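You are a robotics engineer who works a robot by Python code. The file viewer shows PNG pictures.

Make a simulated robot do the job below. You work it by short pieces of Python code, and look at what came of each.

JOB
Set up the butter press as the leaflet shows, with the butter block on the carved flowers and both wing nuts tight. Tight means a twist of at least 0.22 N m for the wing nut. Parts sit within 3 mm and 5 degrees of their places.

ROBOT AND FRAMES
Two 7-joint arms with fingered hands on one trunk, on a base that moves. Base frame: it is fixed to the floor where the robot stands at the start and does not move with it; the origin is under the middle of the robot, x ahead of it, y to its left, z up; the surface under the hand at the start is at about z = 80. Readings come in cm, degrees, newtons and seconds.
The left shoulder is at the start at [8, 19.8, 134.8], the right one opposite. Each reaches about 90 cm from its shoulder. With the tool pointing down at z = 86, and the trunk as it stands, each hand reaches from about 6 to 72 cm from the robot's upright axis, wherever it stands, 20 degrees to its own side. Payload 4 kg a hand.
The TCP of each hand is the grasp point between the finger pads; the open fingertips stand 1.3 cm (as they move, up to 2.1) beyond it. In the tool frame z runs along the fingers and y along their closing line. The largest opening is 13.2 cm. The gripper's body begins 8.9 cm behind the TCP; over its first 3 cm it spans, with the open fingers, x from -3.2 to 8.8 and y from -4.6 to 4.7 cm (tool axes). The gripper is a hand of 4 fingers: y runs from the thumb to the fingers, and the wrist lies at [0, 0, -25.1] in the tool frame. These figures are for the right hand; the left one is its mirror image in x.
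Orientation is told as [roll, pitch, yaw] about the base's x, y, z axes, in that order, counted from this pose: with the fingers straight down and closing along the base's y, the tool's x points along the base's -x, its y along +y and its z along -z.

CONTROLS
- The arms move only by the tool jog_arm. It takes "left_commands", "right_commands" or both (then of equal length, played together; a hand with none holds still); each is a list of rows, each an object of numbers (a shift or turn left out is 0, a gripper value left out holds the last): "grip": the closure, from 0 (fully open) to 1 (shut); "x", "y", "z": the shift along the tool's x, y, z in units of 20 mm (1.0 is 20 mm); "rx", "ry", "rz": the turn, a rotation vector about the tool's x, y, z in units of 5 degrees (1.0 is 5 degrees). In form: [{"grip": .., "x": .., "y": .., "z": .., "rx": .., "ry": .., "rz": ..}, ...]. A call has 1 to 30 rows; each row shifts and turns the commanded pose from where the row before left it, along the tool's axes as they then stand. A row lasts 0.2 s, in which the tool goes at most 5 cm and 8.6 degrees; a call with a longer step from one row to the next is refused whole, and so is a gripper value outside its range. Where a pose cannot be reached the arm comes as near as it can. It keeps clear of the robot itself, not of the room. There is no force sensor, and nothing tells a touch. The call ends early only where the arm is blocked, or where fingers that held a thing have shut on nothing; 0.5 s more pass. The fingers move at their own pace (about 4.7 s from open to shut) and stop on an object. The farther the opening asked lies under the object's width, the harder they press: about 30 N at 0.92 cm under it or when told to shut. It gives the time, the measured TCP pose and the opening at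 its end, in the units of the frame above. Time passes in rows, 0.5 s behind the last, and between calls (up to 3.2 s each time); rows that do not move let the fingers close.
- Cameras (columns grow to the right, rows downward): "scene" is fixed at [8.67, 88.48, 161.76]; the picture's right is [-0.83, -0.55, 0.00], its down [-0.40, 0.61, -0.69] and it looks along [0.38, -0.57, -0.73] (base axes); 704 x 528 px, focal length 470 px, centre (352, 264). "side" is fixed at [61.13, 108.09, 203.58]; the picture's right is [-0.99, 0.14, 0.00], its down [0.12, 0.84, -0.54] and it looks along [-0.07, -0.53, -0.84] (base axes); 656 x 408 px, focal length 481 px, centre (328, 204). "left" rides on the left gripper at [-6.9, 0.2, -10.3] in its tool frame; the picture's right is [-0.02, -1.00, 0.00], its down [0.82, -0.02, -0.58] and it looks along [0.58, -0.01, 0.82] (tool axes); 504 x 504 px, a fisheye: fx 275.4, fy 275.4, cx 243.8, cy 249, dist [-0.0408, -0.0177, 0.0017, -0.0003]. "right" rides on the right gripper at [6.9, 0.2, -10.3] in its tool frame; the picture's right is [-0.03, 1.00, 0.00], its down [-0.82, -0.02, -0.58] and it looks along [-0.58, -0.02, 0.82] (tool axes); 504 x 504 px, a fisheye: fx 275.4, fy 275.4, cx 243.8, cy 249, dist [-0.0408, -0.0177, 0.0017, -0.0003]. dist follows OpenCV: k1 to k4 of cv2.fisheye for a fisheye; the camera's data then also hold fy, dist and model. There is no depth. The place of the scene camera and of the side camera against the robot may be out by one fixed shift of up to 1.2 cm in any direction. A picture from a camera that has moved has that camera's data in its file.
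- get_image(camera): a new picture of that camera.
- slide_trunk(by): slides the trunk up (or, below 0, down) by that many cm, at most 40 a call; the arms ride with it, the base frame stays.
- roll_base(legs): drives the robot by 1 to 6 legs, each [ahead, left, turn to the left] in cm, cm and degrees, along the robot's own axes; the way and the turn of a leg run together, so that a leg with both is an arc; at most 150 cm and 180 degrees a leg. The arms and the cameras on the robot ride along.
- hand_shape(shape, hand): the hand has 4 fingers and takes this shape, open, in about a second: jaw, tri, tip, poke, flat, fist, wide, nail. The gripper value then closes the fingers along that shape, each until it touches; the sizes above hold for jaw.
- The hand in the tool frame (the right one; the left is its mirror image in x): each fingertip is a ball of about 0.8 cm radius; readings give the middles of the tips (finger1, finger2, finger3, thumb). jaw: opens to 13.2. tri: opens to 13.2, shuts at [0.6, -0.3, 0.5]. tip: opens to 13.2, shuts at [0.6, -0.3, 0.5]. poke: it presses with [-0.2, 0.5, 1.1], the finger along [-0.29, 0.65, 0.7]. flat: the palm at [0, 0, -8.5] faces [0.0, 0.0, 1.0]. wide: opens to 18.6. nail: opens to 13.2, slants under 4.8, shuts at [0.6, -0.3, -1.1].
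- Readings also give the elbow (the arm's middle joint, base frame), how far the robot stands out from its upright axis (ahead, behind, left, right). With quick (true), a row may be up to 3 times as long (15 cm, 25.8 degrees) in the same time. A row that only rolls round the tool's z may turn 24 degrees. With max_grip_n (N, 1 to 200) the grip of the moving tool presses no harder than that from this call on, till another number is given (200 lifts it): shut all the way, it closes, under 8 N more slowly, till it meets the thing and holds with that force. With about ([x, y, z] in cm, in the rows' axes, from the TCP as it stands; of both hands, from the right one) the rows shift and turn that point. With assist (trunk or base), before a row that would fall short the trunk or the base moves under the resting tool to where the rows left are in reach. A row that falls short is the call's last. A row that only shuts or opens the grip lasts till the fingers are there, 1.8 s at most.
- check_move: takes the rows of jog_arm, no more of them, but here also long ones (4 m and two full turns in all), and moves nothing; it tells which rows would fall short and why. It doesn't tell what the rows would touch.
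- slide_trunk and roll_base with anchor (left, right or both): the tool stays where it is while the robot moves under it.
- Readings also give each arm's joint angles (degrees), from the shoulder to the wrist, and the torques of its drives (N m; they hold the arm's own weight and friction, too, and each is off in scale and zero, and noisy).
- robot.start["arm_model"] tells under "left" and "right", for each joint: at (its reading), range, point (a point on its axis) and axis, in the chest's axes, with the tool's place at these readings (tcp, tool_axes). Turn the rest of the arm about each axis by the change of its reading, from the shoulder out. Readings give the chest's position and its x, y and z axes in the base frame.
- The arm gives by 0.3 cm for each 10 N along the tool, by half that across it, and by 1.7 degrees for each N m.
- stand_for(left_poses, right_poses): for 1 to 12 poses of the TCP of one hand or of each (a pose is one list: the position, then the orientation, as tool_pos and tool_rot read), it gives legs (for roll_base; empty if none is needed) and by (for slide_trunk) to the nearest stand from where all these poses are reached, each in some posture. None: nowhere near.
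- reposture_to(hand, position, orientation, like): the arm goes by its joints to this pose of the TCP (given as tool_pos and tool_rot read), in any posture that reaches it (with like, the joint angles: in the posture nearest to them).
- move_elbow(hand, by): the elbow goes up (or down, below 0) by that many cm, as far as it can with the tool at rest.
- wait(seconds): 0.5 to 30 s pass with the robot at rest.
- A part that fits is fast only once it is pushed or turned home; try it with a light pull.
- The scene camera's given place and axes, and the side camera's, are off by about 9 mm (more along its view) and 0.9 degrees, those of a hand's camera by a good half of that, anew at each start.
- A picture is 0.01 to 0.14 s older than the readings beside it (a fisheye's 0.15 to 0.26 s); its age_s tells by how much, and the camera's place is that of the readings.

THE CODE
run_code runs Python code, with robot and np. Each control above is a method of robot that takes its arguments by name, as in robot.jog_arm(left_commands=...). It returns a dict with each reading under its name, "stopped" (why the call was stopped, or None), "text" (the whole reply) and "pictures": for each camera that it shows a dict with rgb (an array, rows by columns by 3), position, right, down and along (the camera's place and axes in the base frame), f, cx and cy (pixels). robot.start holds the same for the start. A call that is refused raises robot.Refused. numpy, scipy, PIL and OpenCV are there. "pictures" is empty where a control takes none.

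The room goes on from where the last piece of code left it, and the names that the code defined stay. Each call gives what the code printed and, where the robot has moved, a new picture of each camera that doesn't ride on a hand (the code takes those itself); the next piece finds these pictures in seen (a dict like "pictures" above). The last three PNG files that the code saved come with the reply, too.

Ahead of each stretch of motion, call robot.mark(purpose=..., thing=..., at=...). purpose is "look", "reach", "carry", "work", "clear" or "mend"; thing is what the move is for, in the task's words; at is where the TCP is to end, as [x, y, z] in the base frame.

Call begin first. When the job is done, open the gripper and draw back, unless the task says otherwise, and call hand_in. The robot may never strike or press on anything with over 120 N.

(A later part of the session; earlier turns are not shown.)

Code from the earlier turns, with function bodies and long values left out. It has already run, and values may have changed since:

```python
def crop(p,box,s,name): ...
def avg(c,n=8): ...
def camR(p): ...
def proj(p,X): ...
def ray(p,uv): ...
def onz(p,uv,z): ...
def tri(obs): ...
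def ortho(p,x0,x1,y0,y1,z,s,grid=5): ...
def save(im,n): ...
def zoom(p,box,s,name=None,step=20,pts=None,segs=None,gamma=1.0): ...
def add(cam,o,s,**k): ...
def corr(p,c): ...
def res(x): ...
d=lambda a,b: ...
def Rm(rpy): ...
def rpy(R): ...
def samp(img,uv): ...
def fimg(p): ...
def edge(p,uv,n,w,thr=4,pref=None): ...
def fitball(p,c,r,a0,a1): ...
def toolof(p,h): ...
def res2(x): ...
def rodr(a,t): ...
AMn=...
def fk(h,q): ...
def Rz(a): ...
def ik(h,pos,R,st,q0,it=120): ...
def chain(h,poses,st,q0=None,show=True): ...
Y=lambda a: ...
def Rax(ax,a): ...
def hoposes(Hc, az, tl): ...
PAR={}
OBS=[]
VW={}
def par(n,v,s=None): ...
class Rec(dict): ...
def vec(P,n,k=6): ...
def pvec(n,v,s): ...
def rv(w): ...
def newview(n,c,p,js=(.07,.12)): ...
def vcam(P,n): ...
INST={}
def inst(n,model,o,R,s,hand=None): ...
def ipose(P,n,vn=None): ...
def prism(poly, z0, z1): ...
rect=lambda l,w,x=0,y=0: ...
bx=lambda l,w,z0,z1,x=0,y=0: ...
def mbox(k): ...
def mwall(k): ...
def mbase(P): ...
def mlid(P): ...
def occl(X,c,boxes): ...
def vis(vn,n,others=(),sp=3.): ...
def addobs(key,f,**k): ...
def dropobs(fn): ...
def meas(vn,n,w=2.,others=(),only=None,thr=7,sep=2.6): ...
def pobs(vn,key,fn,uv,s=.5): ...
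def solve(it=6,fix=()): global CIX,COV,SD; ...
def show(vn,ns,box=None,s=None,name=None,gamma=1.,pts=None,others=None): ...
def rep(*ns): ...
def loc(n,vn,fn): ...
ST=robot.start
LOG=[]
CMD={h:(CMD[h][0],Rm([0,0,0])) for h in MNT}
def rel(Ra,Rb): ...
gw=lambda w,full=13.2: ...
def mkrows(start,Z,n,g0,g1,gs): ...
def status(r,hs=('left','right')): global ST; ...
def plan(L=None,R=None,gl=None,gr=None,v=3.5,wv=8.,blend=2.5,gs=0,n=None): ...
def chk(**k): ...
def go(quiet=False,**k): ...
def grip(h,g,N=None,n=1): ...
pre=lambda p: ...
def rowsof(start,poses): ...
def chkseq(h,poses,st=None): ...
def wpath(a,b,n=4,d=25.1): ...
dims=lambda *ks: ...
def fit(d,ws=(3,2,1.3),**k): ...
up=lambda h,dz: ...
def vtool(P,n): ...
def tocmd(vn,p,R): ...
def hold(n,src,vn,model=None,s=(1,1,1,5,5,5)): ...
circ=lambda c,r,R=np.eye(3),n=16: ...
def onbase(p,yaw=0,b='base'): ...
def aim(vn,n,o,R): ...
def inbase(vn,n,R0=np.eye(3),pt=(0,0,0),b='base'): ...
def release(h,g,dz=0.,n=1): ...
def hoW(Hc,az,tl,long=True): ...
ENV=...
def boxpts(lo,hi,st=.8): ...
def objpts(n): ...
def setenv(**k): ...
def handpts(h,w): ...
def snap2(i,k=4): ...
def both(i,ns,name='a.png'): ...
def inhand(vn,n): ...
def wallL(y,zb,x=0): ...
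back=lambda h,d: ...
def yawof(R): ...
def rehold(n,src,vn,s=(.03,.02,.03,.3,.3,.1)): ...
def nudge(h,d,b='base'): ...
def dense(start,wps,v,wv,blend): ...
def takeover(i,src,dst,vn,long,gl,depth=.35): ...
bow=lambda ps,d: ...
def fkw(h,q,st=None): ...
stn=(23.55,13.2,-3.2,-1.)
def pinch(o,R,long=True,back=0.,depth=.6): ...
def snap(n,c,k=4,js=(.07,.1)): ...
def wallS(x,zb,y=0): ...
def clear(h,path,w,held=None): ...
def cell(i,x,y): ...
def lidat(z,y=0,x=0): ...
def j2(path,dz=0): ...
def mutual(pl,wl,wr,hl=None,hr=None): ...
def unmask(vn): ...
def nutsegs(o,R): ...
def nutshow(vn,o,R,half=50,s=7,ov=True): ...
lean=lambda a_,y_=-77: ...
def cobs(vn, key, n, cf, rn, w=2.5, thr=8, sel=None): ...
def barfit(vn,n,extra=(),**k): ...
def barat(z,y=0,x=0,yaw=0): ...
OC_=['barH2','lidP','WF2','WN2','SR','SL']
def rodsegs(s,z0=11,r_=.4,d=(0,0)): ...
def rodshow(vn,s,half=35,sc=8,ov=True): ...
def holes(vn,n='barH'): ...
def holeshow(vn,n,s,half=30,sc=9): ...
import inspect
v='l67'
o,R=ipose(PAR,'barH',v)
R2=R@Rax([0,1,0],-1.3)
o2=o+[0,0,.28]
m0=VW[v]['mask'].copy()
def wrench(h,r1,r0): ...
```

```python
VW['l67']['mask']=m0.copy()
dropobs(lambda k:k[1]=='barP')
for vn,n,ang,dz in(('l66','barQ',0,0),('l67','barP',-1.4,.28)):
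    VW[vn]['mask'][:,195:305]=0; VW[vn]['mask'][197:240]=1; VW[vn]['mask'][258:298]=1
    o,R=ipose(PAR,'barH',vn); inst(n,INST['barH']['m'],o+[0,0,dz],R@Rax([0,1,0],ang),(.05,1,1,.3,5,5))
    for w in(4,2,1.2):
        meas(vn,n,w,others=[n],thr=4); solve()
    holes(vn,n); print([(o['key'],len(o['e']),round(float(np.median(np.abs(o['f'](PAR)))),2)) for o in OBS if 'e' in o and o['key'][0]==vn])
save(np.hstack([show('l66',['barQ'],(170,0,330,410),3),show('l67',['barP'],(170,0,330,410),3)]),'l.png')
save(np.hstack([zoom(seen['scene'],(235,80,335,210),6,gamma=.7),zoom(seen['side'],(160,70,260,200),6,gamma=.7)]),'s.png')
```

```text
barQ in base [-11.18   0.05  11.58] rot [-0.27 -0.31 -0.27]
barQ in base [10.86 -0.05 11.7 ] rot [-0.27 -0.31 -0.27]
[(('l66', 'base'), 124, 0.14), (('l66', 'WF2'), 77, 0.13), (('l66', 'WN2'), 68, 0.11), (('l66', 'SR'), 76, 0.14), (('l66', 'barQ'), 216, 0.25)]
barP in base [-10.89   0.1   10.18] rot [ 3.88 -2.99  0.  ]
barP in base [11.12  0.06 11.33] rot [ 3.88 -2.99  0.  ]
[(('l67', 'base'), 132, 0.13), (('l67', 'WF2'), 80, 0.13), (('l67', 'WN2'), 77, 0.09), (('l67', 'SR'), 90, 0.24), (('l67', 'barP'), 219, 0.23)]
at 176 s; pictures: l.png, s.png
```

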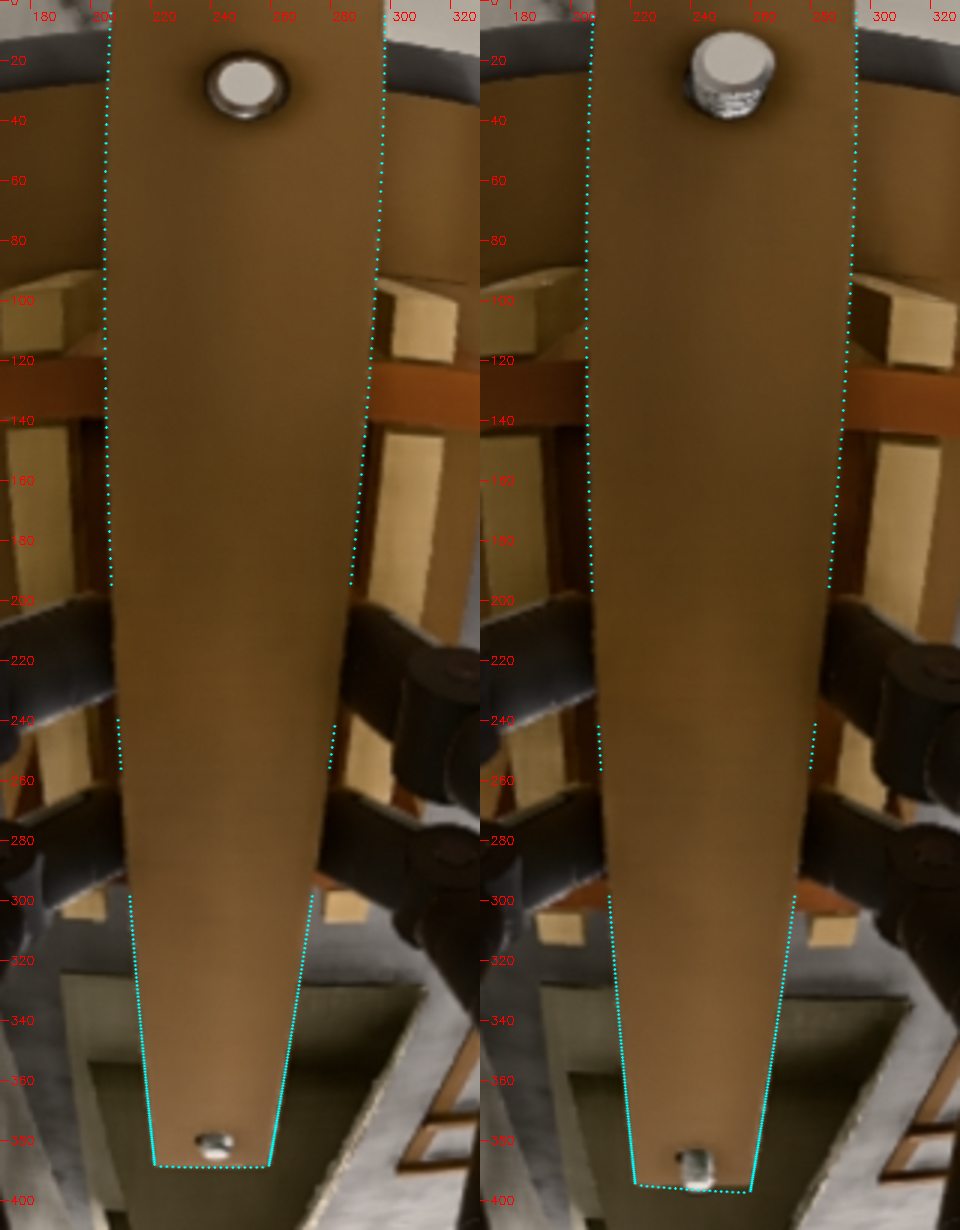

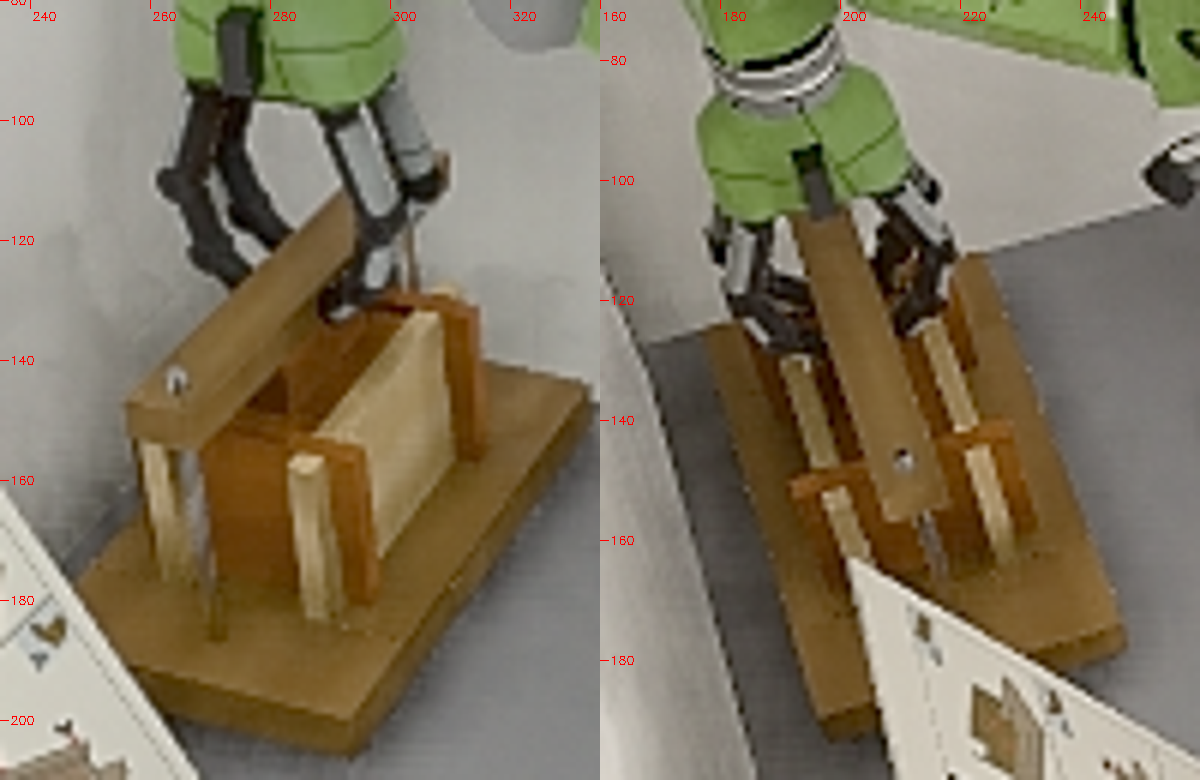

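```python
robot.mark(purpose='mend',thing='bar',at=[85.2,5.2,94.3])
Rb=ipose(PAR,'base')[1]
p,R=nudge('left',[0,.09,0]); R1=Rax(Rb[:,0],.4)@Rz(.1)@R; R2=Rax(Rb[:,1],1.9)@R1
go(L=[(p+[0,0,.2],R1,1),(p,R2,3)],blend=.05)
def barnow(i,n,ang,dz):
    snap2(i); v=f'l{i}'; VW[v]['mask'][:190,60:440]=0
    fit({v:['base','WF2','WN2','SR']},ws=(4,2,1.2),others=OC_,thr=5)
    holes(v); save(np.hstack([holeshow(v,'barH',s) for s in(-1,1)]),'h.png')
barnow(68,'barR',0,0); print(wrench('left',LOG[-1][0],LOG[-3][0]))
```

```text
t 177.1 left [85.22  5.15 94.52] [  0.5  -1.1 -76.8] dpos [ 0.02 -0.06  0.23] drot [-0.19  0.44 -0.02] w 2.81
   q [-24.2, 40.7, 29.4, 19.1, 34.5, -106.7, 74.5] tq [-0.37, 18.36, 9.87, 4.99, 0.16, 0.29, -0.04] tips [[-1.83, 2.29, 0.39], [1.81, 2.11, 0.39], [1.81, -2.02, 0.37], [-1.91, -2.04, 0.49]]
   base [23.79, 13.64, -3.1] chest [23.93, 13.09, 138.86]
[(('l68', 'base'), 126, 0.31), (('l68', 'WF2'), 70, 0.23), (('l68', 'WN2'), 69, 0.17), (('l68', 'SR'), 80, 0.33)]
barH in base [-10.96  -0.02  10.58] rot [-0.18  1.25  0.53]
barH in base [11.08  0.18 10.1 ] rot [-0.18  1.25  0.53]
(array([5.31, 7.56, 7.72]), array([-1.79,  1.3 ,  0.06]))
at 177 s; pictures: scene, side, h.png
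```

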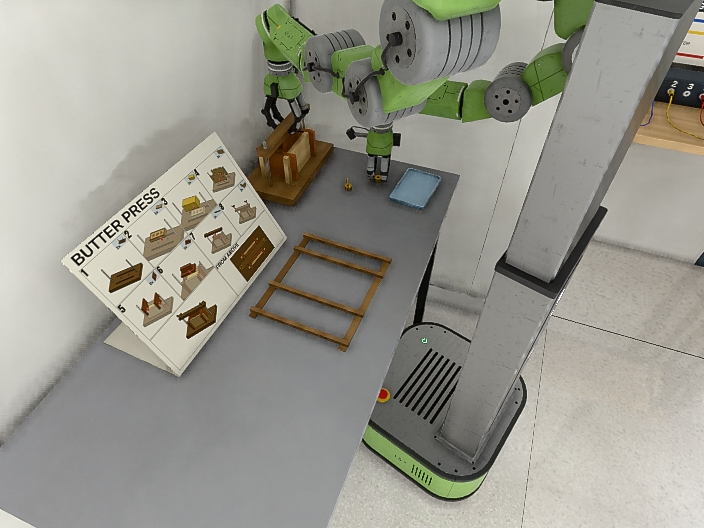

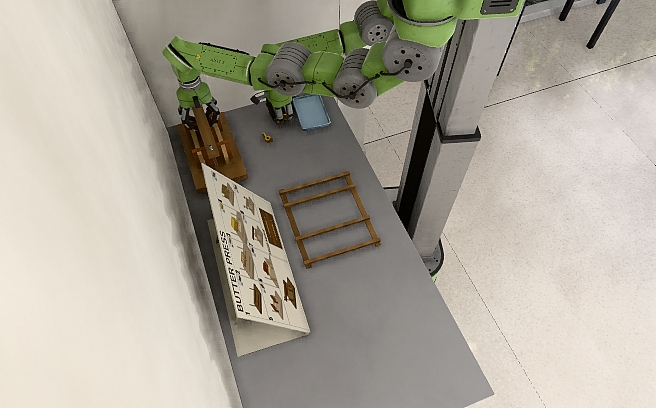

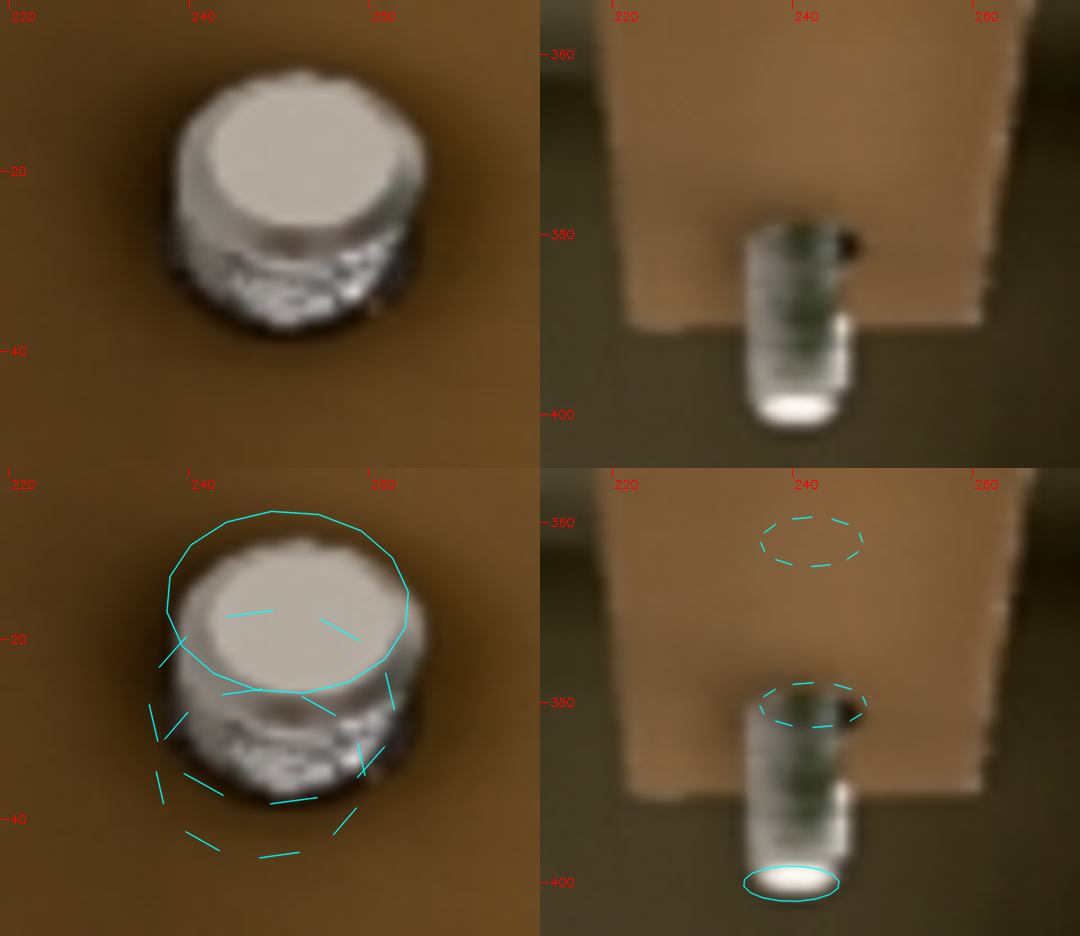

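```python
print(stn, {k:(np.round(np.min(ENV[k],0)),np.round(np.max(ENV[k],0))) if isinstance(ENV[k],np.ndarray) else type(ENV[k]) for k in ENV})
print(ST['right_joint angles'],AMn['left']['rg'].tolist())
for r_,c_ in LOG:
    if r_.get('stopped'): print(r_['t'],r_['stopped'],r_['left_joint angles'],r_['left_tool_pos'],r_['left_elbow'] if 'left_elbow' in r_ else '',r_['robot x, y, heading'],r_['chest position'])
```

```text
(23.55, 13.2, -3.2, -1.0) {'leaflet': (array([61., 28., 80.]), array([ 83.,  72., 106.])), 'rods': (array([82., -5., 83.]), array([88., 17., 96.])), 'press': (array([74., -9., 80.]), array([96., 22., 93.])), 'rack': (array([38., 18., 81.]), array([64., 52., 81.]))}
[-7.7, -41.2, 75.0, 49.7, 148.8, 100.7, -140.5] [[-107.0, 107.0], [-66.0, 124.0], [-26.0, 95.0], [2.0, 147.0], [-164.0, 164.0], [-164.0, 164.0], [-172.0, 172.0]]
59.5 stopped in row 15 (left hand): the arm was blocked (arm near the robot's body); the commanded pose is now the measured one [29.5, -41.3, 54.1, 97.3, 84.6, -158.4, -6.7] [56.01, 37.29, 89.44] [29.5, 30.73, 106.59] [23.79, 13.63, -3.1] [23.82, 13.33, 134.74]
79.4 stopped in row 11 (left hand): the arm was blocked (arm near the robot's body); the commanded pose is now the measured one [13.5, -41.7, 67.2, 77.4, 94.0, -136.3, 25.0] [62.04, 21.26, 92.82] [32.13, 32.46, 108.74] [23.79, 13.63, -3.1] [23.73, 13.26, 134.67]
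81.7 stopped in row 4 (left hand): the arm was blocked (arm near the robot's body); the commanded pose is now the measured one [12.5, -41.3, 65.1, 81.4, 91.2, -138.7, 21.6] [61.65, 22.35, 92.14] [32.14, 32.43, 107.94] [23.79, 13.63, -3.1] [23.93, 13.34, 134.33]
84.9 stopped (left hand): the arm was blocked (arm near the robot's body); the commanded pose is now the measured one [12.5, -41.4, 65.3, 81.4, 91.3, -138.9, 21.8] [61.69, 22.36, 92.19] [31.35, 32.75, 107.76] [23.79, 13.63, -3.1] [24.01, 13.38, 134.33]
at 177 s; pictures: none, as the robot has not moved
```

```python
stn=(23.55,13.2,-3.2,ST['chest position'][2]-135)
def segd(a,b,c,d):
    A=np.linspace(a,b,30);B=np.linspace(c,d,60); return np.linalg.norm(A[:,None]-B[None],axis=2).min()
rodsW=[onbase([s*11.05,0,13.7])[0] for s in(-1,1)]; print(rodsW, ST['left_elbow'],ST['right_elbow'])
cams=[np.array([8.67,88.48,161.76]),np.array([61.13,108.09,203.58])]
p0,R0=CMD['left']
for P_,R_,mid in [((60,34,87),lean(14),(67,20,96)),((62,40,92),Y(-60),(70,18,100)),((66,45,98),Y(-50),(72,20,101)),((82,40,113),Y(-60),(83,16,111)),((78,52,113),Y(-50),(83,18,112)),((64,34,95),Y(-65),(72,18,101)),((58,50,90),Y(-45),(68,20,100))]:
    pl,n=plan(L=[(p0+[0,0,5],R0),(np.array(mid,float),Y(-72)),(np.array(P_,float),R_)])
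    q=ST['left_joint angles']; m=[]
    for p,R in pl['left'][1]: q,e,PP=ik('left',p,R,stn,q); m.append(q[:2])
    m=np.array(m); pts=[PP[1],PP[2],PP[3],PP[5],np.array(P_)]
    print(P_,n,np.round(q),round(e,2),'minJ2',m[:,1].min().round(),'elb',PP[3].round(),'occl',[[round(min(segd(a,b,c,r_) for a,b in zip(pts,pts[1:]))) for r_ in rodsW] for c in cams]); clear('left',pl['left'][1][3:],4.6)
```

```text
[array([87.64, -4.58, 96.56]), array([82.44, 16.9 , 96.55])] [57.47, 19.68, 123.77] [31.94, -6.63, 114.33]
(60, 34, 87) 16 [   8.  -38.   76.   53.   50. -132.   57.] 0.01 minJ2 -40.0 elb [ 35.  33. 115.] occl [[10, 1], [22, 14]]
left 13 rows, clearance {'leaflet': (4.1, 13), 'rods': (2.8, 3), 'press': (3.6, 2), 'rack': (3.4, 13)}
(62, 40, 92) 17 [  18.  -48.   80.   68.   44. -125.   59.] 0.01 minJ2 -48.0 elb [ 32.  32. 115.] occl [[8, 1], [24, 16]]
left 14 rows, clearance {'leaflet': (4.7, 14), 'rods': (3.8, 3), 'press': (4.8, 1), 'rack': (9.2, 14)}
(66, 45, 98) 17 [  24.  -37.   88.   56.   51. -136.   70.] 0.01 minJ2 -39.0 elb [ 38.  34. 118.] occl [[6, 2], [19, 11]]
left 14 rows, clearance {'leaflet': (3.7, 11), 'rods': (3.3, 3), 'press': (5.0, 1), 'rack': (15.2, 14)}
(82, 40, 113) 16 [  12.   15.   84.   14.   62. -150.   84.] 0.0 minJ2 14.0 elb [ 53.  36. 129.] occl [[3, 12], [2, 5]]
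left 13 rows, clearance {'leaflet': (4.5, 8), 'rods': (8.5, 1), 'press': (7.8, 1), 'rack': (27.2, 1)}
(78, 52, 113) 19 [  27.   13.   86.   15.   64. -152.   80.] 0.01 minJ2 8.0 elb [ 51.  40. 129.] occl [[1, 8], [9, 1]]
left 16 rows, clearance {'leaflet': (4.6, 8), 'rods': (8.3, 1), 'press': (8.0, 1), 'rack': (27.2, 1)}
(64, 34, 95) 15 [   6.  -48.   86.   65.   47. -130.   69.] 0.01 minJ2 -48.0 elb [ 34.  33. 117.] occl [[3, 1], [18, 14]]
left 12 rows, clearance {'leaflet': (5.0, 9), 'rods': (3.6, 3), 'press': (5.0, 1), 'rack': (12.2, 12)}
(58, 50, 90) 20 [  38.  -45.   75.   67.   42. -122.   52.] 0.01 minJ2 -51.0 elb [ 33.  32. 114.] occl [[13, 7], [32, 23]]
left 17 rows, clearance {'leaflet': (5.7, 17), 'rods': (3.7, 2), 'press': (4.8, 1), 'rack': (7.2, 17)}
at 177 s; pictures: none, as the robot has not moved
```

```python
q=vcam(PAR,'l67'); ob,Rb=ipose(PAR,'base')
print('table far edge',[(onz(q,np.array(u,float),80.05)-ob)@Rb for u in[(122.5,30),(122,100),(124,180)]])
Lw=[(p0+[0,0,6],R0),(np.array([72,20,101.5]),lean(7,-70)),(np.array([63,42,96.]),lean(16,-58))]
pr,Rr=CMD['right']; RA=Y(-150)
Rw=[(pr+[0,0,2.],Rr,3),(pr+[1,-3,10],Rr,4),(np.array([73,-9,100.]),Y(-153),4),(rodsW[0]+[-3,-.5,4.2],RA,4),(rodsW[0]+[0,0,3.3],RA,2)]
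pl,n=plan(L=Lw,R=Rw); print(n,j2(pl['left'][1])); clear('left',pl['left'][1][2:],4.6); clear('right',pl['right'][1],.3); mutual(pl,4.6,.3)
chain('right',[(str(i),p,R) for i,(p,R) in enumerate(pl['right'][1])][::3]+[('e',*pl['right'][1][-1])],stn,ST['right_joint angles'])
chain('left',[(str(i),p,R) for i,(p,R) in enumerate(pl['left'][1])][::3]+[('e',*pl['left'][1][-1])],stn,ST['left_joint angles'])
chk(L=Lw,R=Rw);
print(ST['right_tool_rot'],ST['right_gripper_width'],ST['right_fingertips'])
save(zoom(vcam(PAR,'r68'),(164,160,324,320),6,gamma=.7),'r.png')
```

```text
table far edge [array([-15.5 , -11.57,  -2.81]), array([ -7.81, -11.69,  -2.81]), array([  0.71, -12.5 ,  -2.81])]
J1,J2 [(-23, 41), (-23, 40), (-23, 37), (-23, 32), (-21, 25), (-20, 17), (-18, 9), (-17, 2), (-15, -4), (-12, -10), (-9, -16), (-6, -20), (-2, -24), (0, -27), (4, -29), (8, -30), (13, -31), (16, -31), (18, -30), (19, -30)] last [  20.  -31.   91.   38.   62. -152.   78.] 0.0
20 -31
left 18 rows, clearance {'leaflet': (4.1, 12), 'rods': (3.4, 5), 'press': (4.0, 1), 'rack': (12.4, 18)}
right 20 rows, clearance {'leaflet': (27.8, 1), 'rods': (2.4, 18), 'press': (7.4, 20), 'rack': (17.1, 1)}
mutual [9.9, 10.3, 10.6, 10.4, 9.9, 9.9, 11.1, 13.0, 13.7, 14.3, 16.2, 19.0, 21.7, 23.5, 25.7, 28.3, 31.2, 33.9, 35.6, 36.2]
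r 0        [  -8  -41   75   50  149  101 -140] err 0.0 j3 [ 20.  -8. 126.] j4 [ 32.  -7. 114.] wr [ 62.  -4. 107.]
r 3        [  -8  -43   78   51  147  104 -142] err 0.0 j3 [ 19.  -8. 127.] j4 [ 32.  -7. 115.] wr [ 62.  -5. 109.]
r 6        [  -4  -47   86   53  143  113 -150] err 0.0 j3 [ 18.  -7. 127.] j4 [ 32.  -7. 117.] wr [ 62.  -6. 114.]
r 9        [  -1  -39   93   45  137  123 -159] err 0.0 j3 [ 20.  -7. 126.] j4 [ 36.  -7. 119.] wr [ 67.  -8. 120.]
r 12       [  -1  -14   89   27  134  129 -165] err 0.0 j3 [ 27.  -7. 123.] j4 [ 44.  -7. 122.] wr [ 74.  -8. 125.]
r 15       [  -4   14   68   17  137  124 -161] err 0.0 j3 [ 35.  -7. 123.] j4 [ 52.  -6. 124.] wr [ 83.  -6. 126.]
r 18       [  -6   32   50   13  141  117 -157] err 0.0 j3 [ 40.  -7. 125.] j4 [ 57.  -6. 126.] wr [ 87.  -5. 125.]
r e        [  -6   33   48   13  141  116 -157] err 0.0 j3 [ 40.  -7. 125.] j4 [ 57.  -6. 126.] wr [ 88.  -5. 125.]
l 0        [ -24   41   29   19   35 -107   74] err 0.0 j3 [ 43.  27. 126.] j4 [ 58.  20. 124.] wr [ 85.   6. 120.]
l 3        [ -23   33   45   19   42 -119   81] err 0.0 j3 [ 41.  28. 125.] j4 [ 56.  21. 125.] wr [ 84.   7. 125.]
l 6        [ -19   10   70   23   51 -133   88] err 0.0 j3 [ 36.  31. 122.] j4 [ 51.  25. 123.] wr [ 80.  13. 126.]
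l 9        [ -13  -11   89   26   59 -142   92] err 0.0 j3 [ 30.  33. 122.] j4 [ 46.  29. 122.] wr [ 76.  20. 126.]
l 12       [  -3  -24   95   32   62 -146   90] err 0.0 j3 [ 26.  33. 124.] j4 [ 43.  31. 121.] wr [ 73.  28. 124.]
l 15       [   9  -31   94   37   63 -150   85] err 0.0 j3 [ 24.  32. 124.] j4 [ 41.  33. 120.] wr [ 71.  36. 122.]
l 18       [  19  -31   91   38   62 -152   79] err 0.0 j3 [ 25.  30. 124.] j4 [ 40.  35. 119.] wr [ 70.  43. 120.]
l e        [  20  -31   91   38   62 -152   79] err 0.0 j3 [ 25.  30. 124.] j4 [ 40.  35. 119.] wr [ 70.  43. 120.]
20 rows: every row is in reach
left fingertips at the last pose, as now bent (base frame): [[65.5, 41.5, 94.8], [63.6, 44.5, 95.2], [60.3, 42.4, 96.3], [62.1, 39.2, 95.8]]
right fingertips at the last pose, as now bent (base frame): [[89.5, -4.2, 99.4], [86.4, -6.0, 99.4], [85.8, -4.9, 99.4], [89.0, -3.0, 99.4]]
[0.0, -0.2, -156.0] 0.23 [[1.79, 0.67, 0.47], [-1.81, 0.65, 0.41], [-1.79, -0.64, 0.45], [1.86, -0.57, 0.46]]
at 177 s; pictures: scene, side, r.png
```

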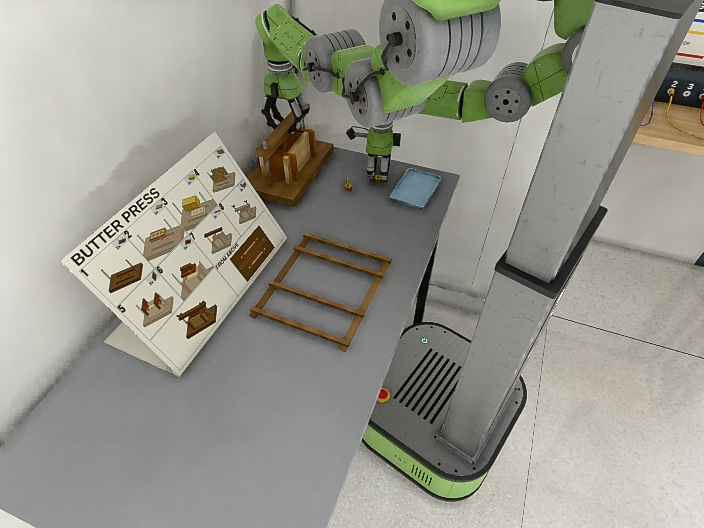

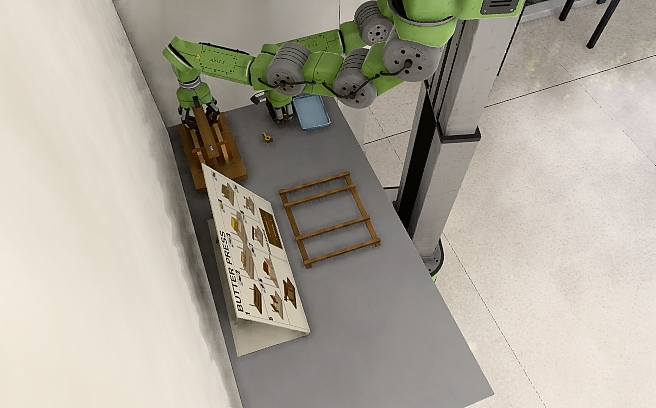

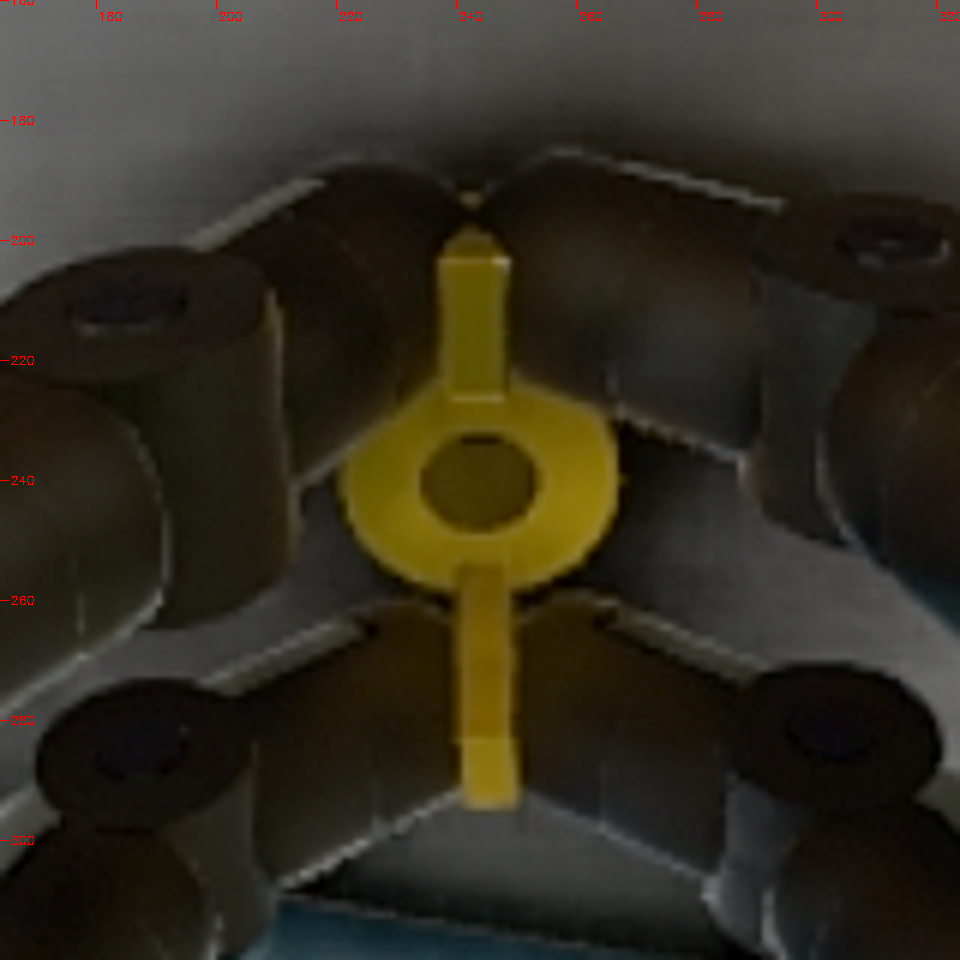

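```python
print([k for k in VW if k[0] not in 'lr'])
sd=robot.get_image(camera='side')['pictures']['side']; sc_=robot.get_image(camera='scene')['pictures']['scene']
save(np.hstack([zoom(sd,(90,0,330,200),3,gamma=1.3),zoom(sc_,(200,0,420,200),3,gamma=1.3)]),'s.png')
save(np.hstack([zoom(sd,(235,70,315,150),8),zoom(sc_,(335,110,415,190),8)]),'s2.png')
save(zoom(vcam(PAR,'l68'),(0,0,200,200),5,gamma=.8),'l.png')
```

```text
['scene0', 'side0', 's2', 'd2', 'd17', 's17']
at 177 s; pictures: s.png, s2.png, l.png
```

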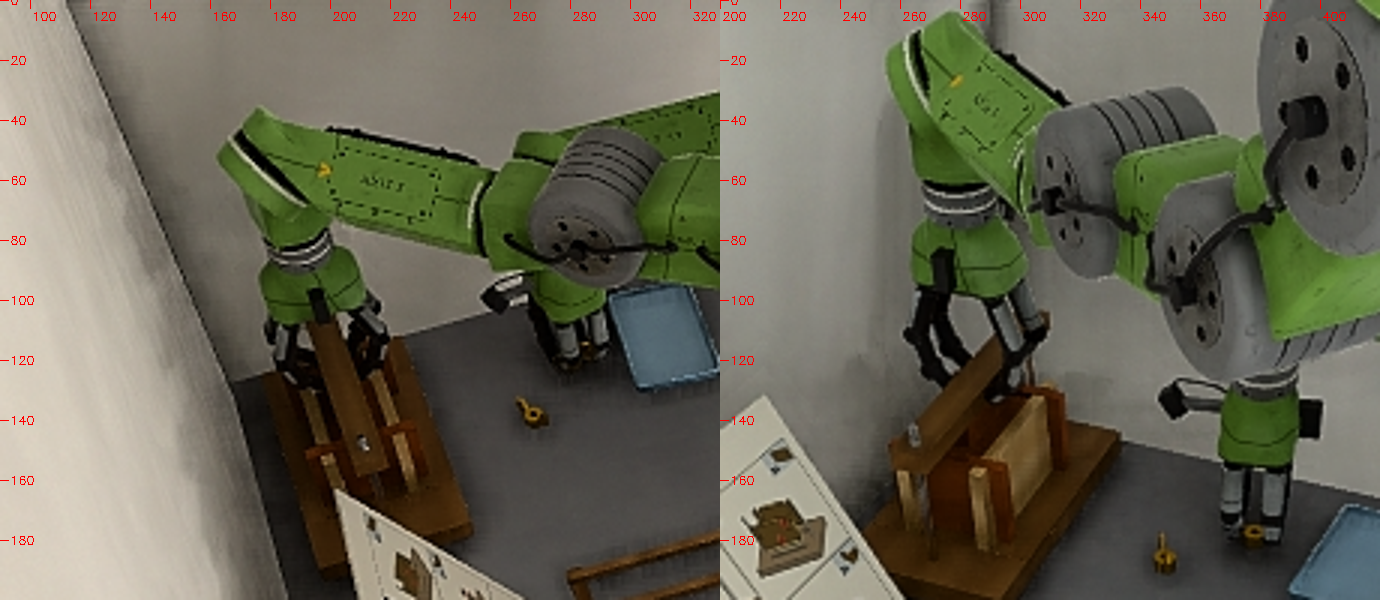

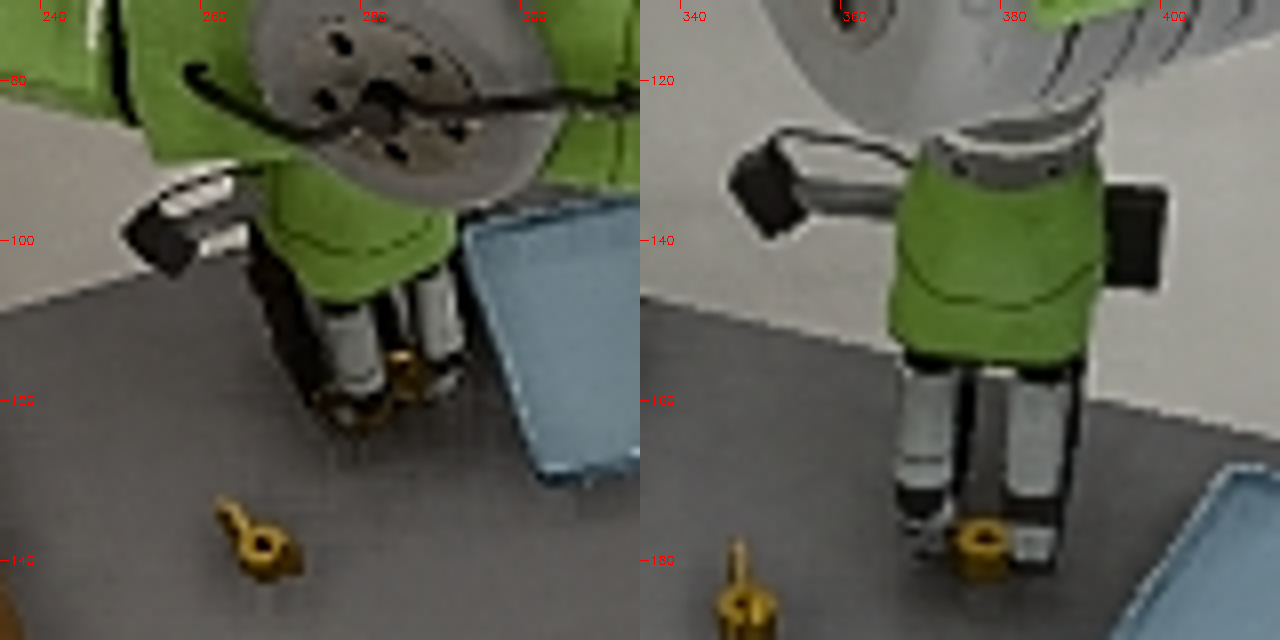

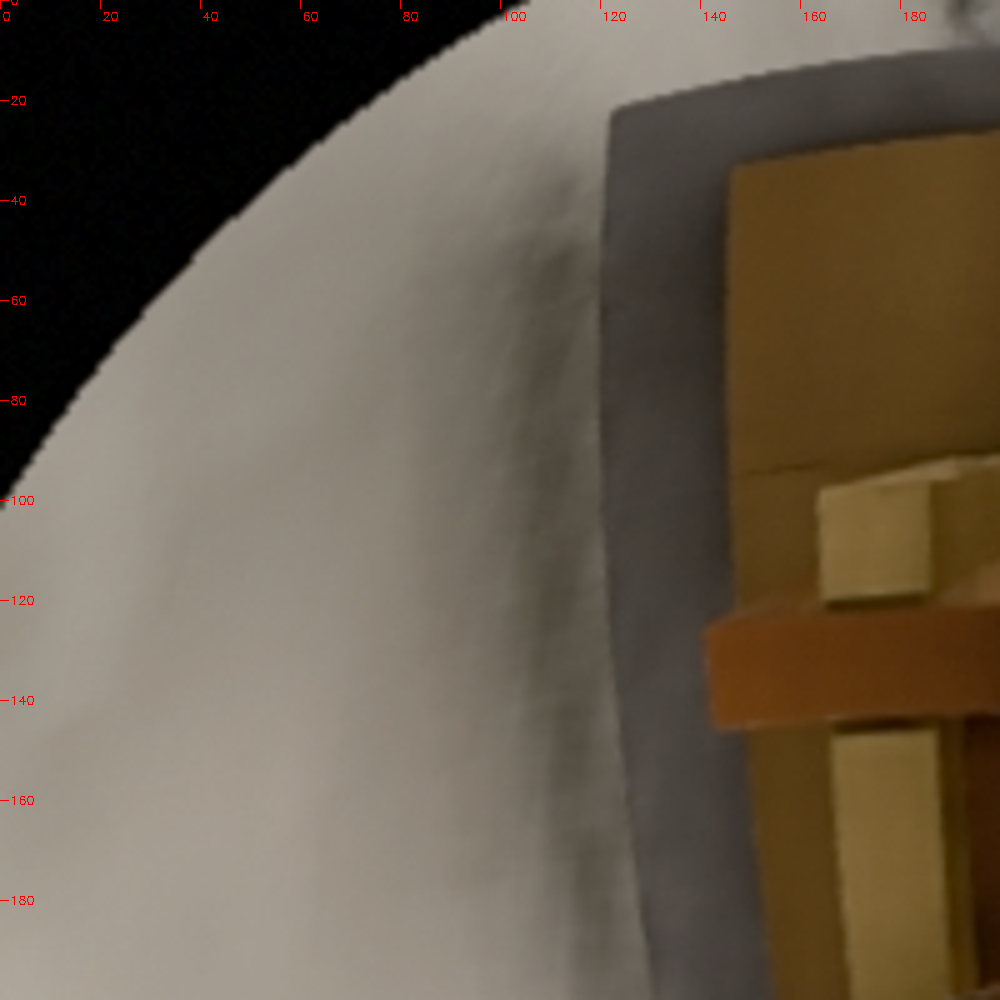

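```python
qs,qd=vcam(PAR,'s17'),vcam(PAR,'d17')
def hline(q,u): d=ray(q,np.array([u],float))[0]; return q['position'][:2],d[:2]/np.linalg.norm(d[:2])
for ud in[(113,0),(140,64),(165.5,126)]:
    a,da=hline(qd,ud); b,db=hline(qs,(290,8)); t=np.linalg.solve(np.c_[da,-db],b-a); X=np.r_[a+t[0]*da,ob[2]]; print(X,(X-ob)@Rb)
print([(onz(qd,np.array(u,float),80.05)-ob)@Rb for u in[(167.5,127),(186,200)]])
print(ST['text'][-900:])
```

```text
[105.64 -23.7   82.86] [-33.87 -13.    -0.01]
[105.7  -23.77  82.86] [-33.95 -13.04  -0.01]
[106.17 -24.31  82.86] [-34.58 -13.37  -0.01]
[array([-16.9 , -11.31,  -2.81]), array([ 14.48, -12.  ,  -2.81])]
0.37], [-1.91, -2.04, 0.49]]
left_joint angles: [-24.2, 40.7, 29.4, 19.1, 34.5, -106.7, 74.5]
left_joint torques: [-0.37, 18.36, 9.87, 4.99, 0.16, 0.29, -0.04]
left_elbow: [57.47, 19.68, 123.77]
right_tool_pos: [61.72, -4.58, 82.06]
right_tool_rot: [0.0, -0.2, -156.0]
right_gripper_width: 0.23
right_shape: jaw
right_fingertips: [[1.79, 0.67, 0.47], [-1.81, 0.65, 0.41], [-1.79, -0.64, 0.45], [1.86, -0.57, 0.46]]
right_joint angles: [-7.7, -41.2, 75.0, 49.7, 148.8, 100.7, -140.5]
right_joint torques: [-1.3, 6.28, 14.24, 6.19, 0.21, 0.11, -0.23]
right_elbow: [31.94, -6.63, 114.33]
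left joints allow a turn about the tool's z of: [250.0, -100.0]
trunk travel left (down, up): [-80.0, 4.0]
robot x, y, heading: [23.79, 13.64, -3.1]
stands out: [68.5, 27.5, 28.7, 27.5]
chest position: [23.93, 13.09, 138.86]
chest axes: [[0.9984, -0.0567, -0.0017], [0.0567, 0.9984, 0.0006], [0.0017, -0.0007, 1.0]]
at 177 s; pictures: none, as the robot has not moved
```

```python
robot.mark(purpose='clear',thing='bar',at=[63,42,96])
release('left',gw(4.6,18.6),.22)
def barworld(i,n):
    snap2(i); v=f'l{i}'; VW[v]['mask'][:190,60:440]=0
    fit({v:['base','WF2','WN2','SR']},ws=(4,2,1.2),others=OC_,thr=5)
    VW[v]['mask'][:,198:302]=0; VW[v]['mask'][415:]=1
    inst(n,INST['barH']['m'],*barat(10.35),(.06,.06,1,2,2,.3))
    for w in(5,2,1.2): meas(v,n,w,others=[n],thr=4); solve()
    holes(v,n); return show(v,[n],(120,0,380,410),2.5)
dropobs(lambda k:k[1] in('barP','barQ'))
save(barworld(69,'barW'),'l.png')
save(np.hstack([holeshow('l69','barW',s) for s in(-1,1)]),'h.png')
```

```text
t 178.4 left [85.12  5.04 94.48] [  0.4  -1.6 -76.9] dpos [-0.08 -0.17 -0.03] drot [-0.09 -0.06  0.07] w 4.65
   q [-24.1, 40.0, 30.0, 19.4, 34.8, -106.7, 74.4] tq [-0.02, 20.44, 11.68, 6.39, 0.04, 0.15, -0.01] tips [[-1.78, 3.16, 0.47], [1.84, 3.04, 0.49], [1.83, -3.0, 0.52], [-1.81, -3.0, 0.53]]
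   base [23.79, 13.63, -3.1] chest [23.96, 13.17, 138.7]
[(('l69', 'base'), 124, 0.13), (('l69', 'WF2'), 70, 0.14), (('l69', 'WN2'), 72, 0.13), (('l69', 'SR'), 87, 0.21)]
barW in base [-11.04   0.08  10.52] rot [-0.07  0.22 -0.08]
barW in base [11.01  0.05 10.43] rot [-0.07  0.22 -0.08]
at 178 s; pictures: scene, side, l.png, h.png
```

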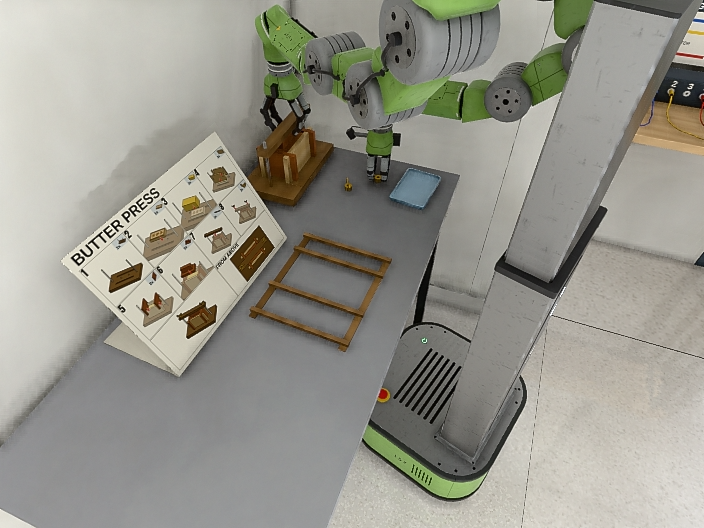

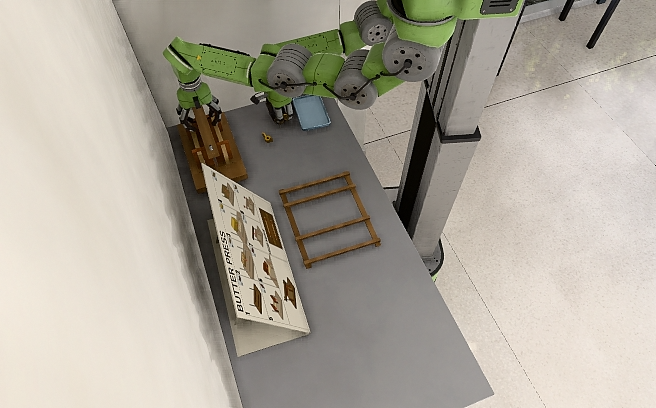

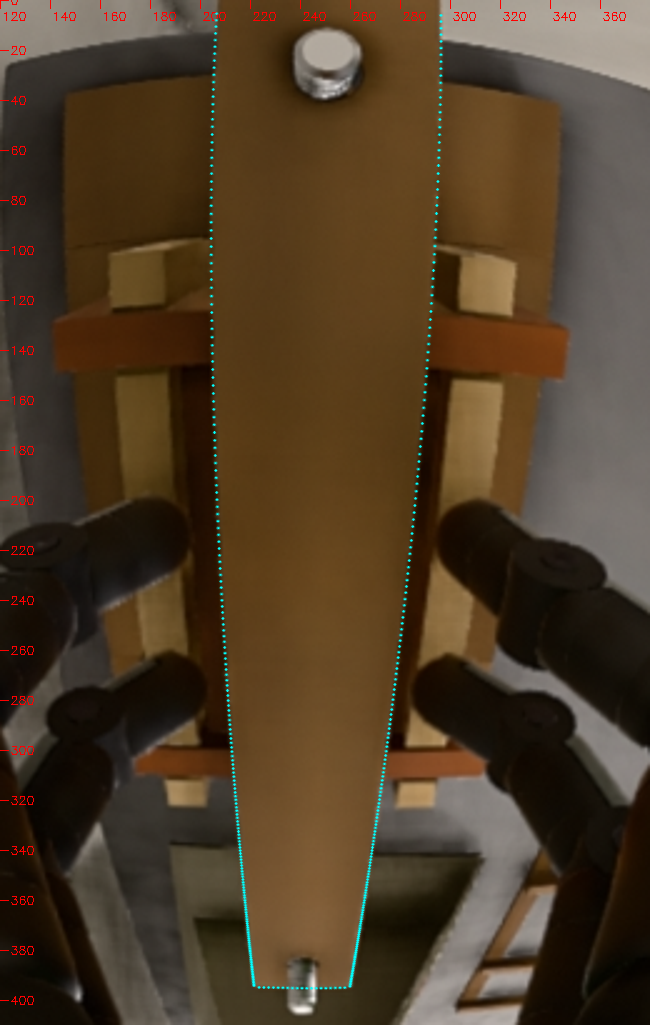

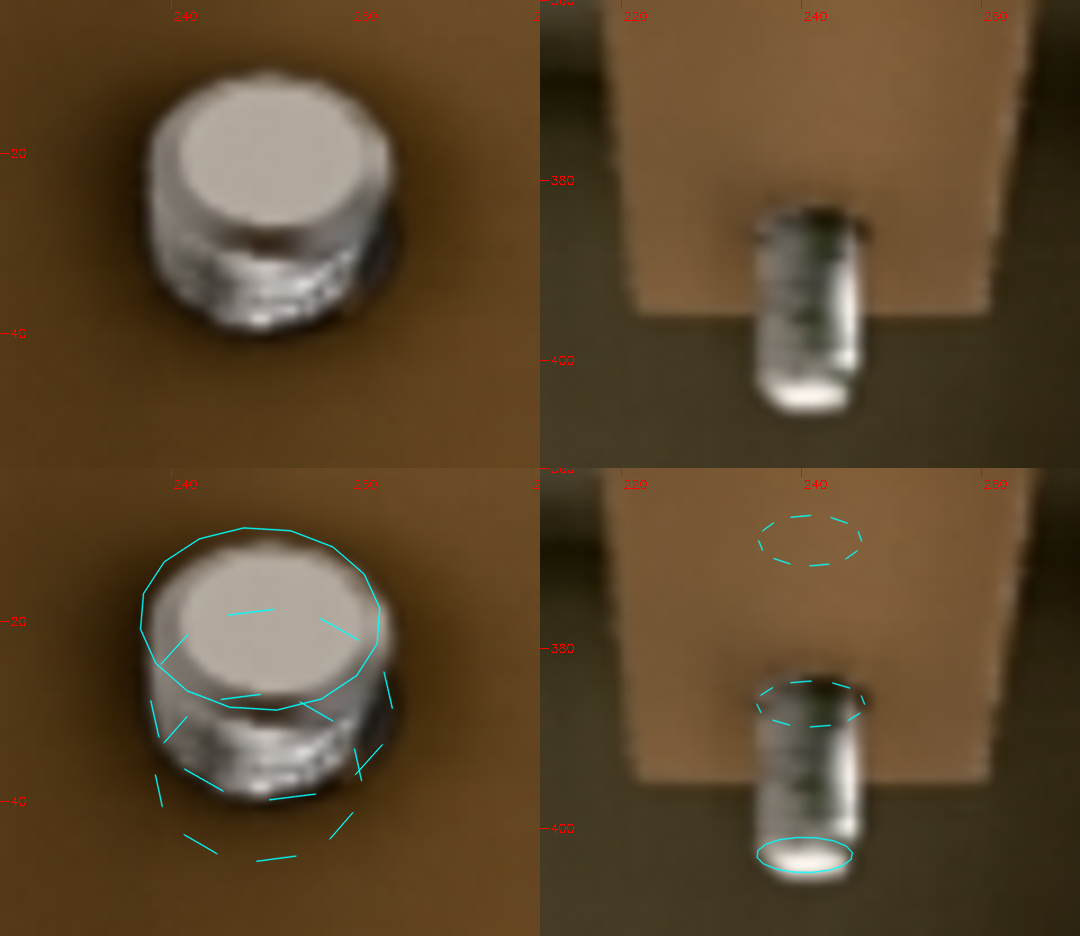

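```python
robot.mark(purpose='carry',thing='wing nut',at=[87.6,-4.6,98.5])
p0,R0=CMD['left']
Lw=[(p0+[0,0,6],R0),(np.array([72,20,101.5]),lean(7,-70)),(np.array([63,42,96.]),lean(16,-58))]
Rw=[(pr+[0,0,2.],Rr,2),(pr+[3,-2,10],Rr,4),(np.array([75,-9,99.5]),Y(-153),5),(rodsW[0]+[-3.4,-2,3.9],RA,5)]
pl,n=plan(L=Lw,R=Rw); clear('right',pl['right'][1],.3); mutual(pl,4.6,.3)
go(L=Lw,R=Rw)
snap2(70); save(zoom(vcam(PAR,'r70'),(0,0,504,504),2,gamma=.8),'r.png')
save(np.hstack([rodshow('r70',-1,ov=False),rodshow('r70',-1)]),'h.png')
```

```text
right 19 rows, clearance {'leaflet': (27.8, 1), 'rods': (3.2, 19), 'press': (8.4, 16), 'rack': (17.1, 1)}
mutual [10.0, 10.3, 10.3, 9.6, 8.8, 9.2, 10.8, 11.8, 12.6, 14.7, 17.7, 21.2, 23.8, 26.3, 28.9, 31.8, 34.4, 36.1, 36.7]
t 183.2 left [62.78 41.8  96.06] [-15.1   5.5 -58.6] dpos [-0.22 -0.2   0.06] drot [ 0.03  0.06 -0.14] w 4.65
   q [19.6, -30.8, 88.6, 42.6, 66.7, -157.2, 83.5] tq [-0.49, 8.53, 11.43, 5.9, 0.0, -0.03, 0.01] tips [[-1.88, 3.07, 0.63], [1.84, 3.04, 0.49], [1.81, -3.07, 0.51], [-1.81, -3.0, 0.53]]
t 183.2 right [ 84.44  -6.4  100.51] [   0.1    0.2 -149.9] dpos [0.2  0.18 0.05] drot [-0.1  0.2 -0.1] w 0.23
   q [-3.8, 19.7, 60.9, 20.0, 136.2, 125.0, -163.4] tq [-1.78, 19.26, 17.26, 7.27, 0.13, 0.04, -0.18] tips [[1.79, 0.67, 0.47], [-1.81, 0.65, 0.41], [-1.79, -0.64, 0.45], [1.86, -0.57, 0.46]]
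   base [23.79, 13.63, -3.1] chest [23.99, 13.32, 138.67]
at 183 s; pictures: scene, side, r.png, h.png
```

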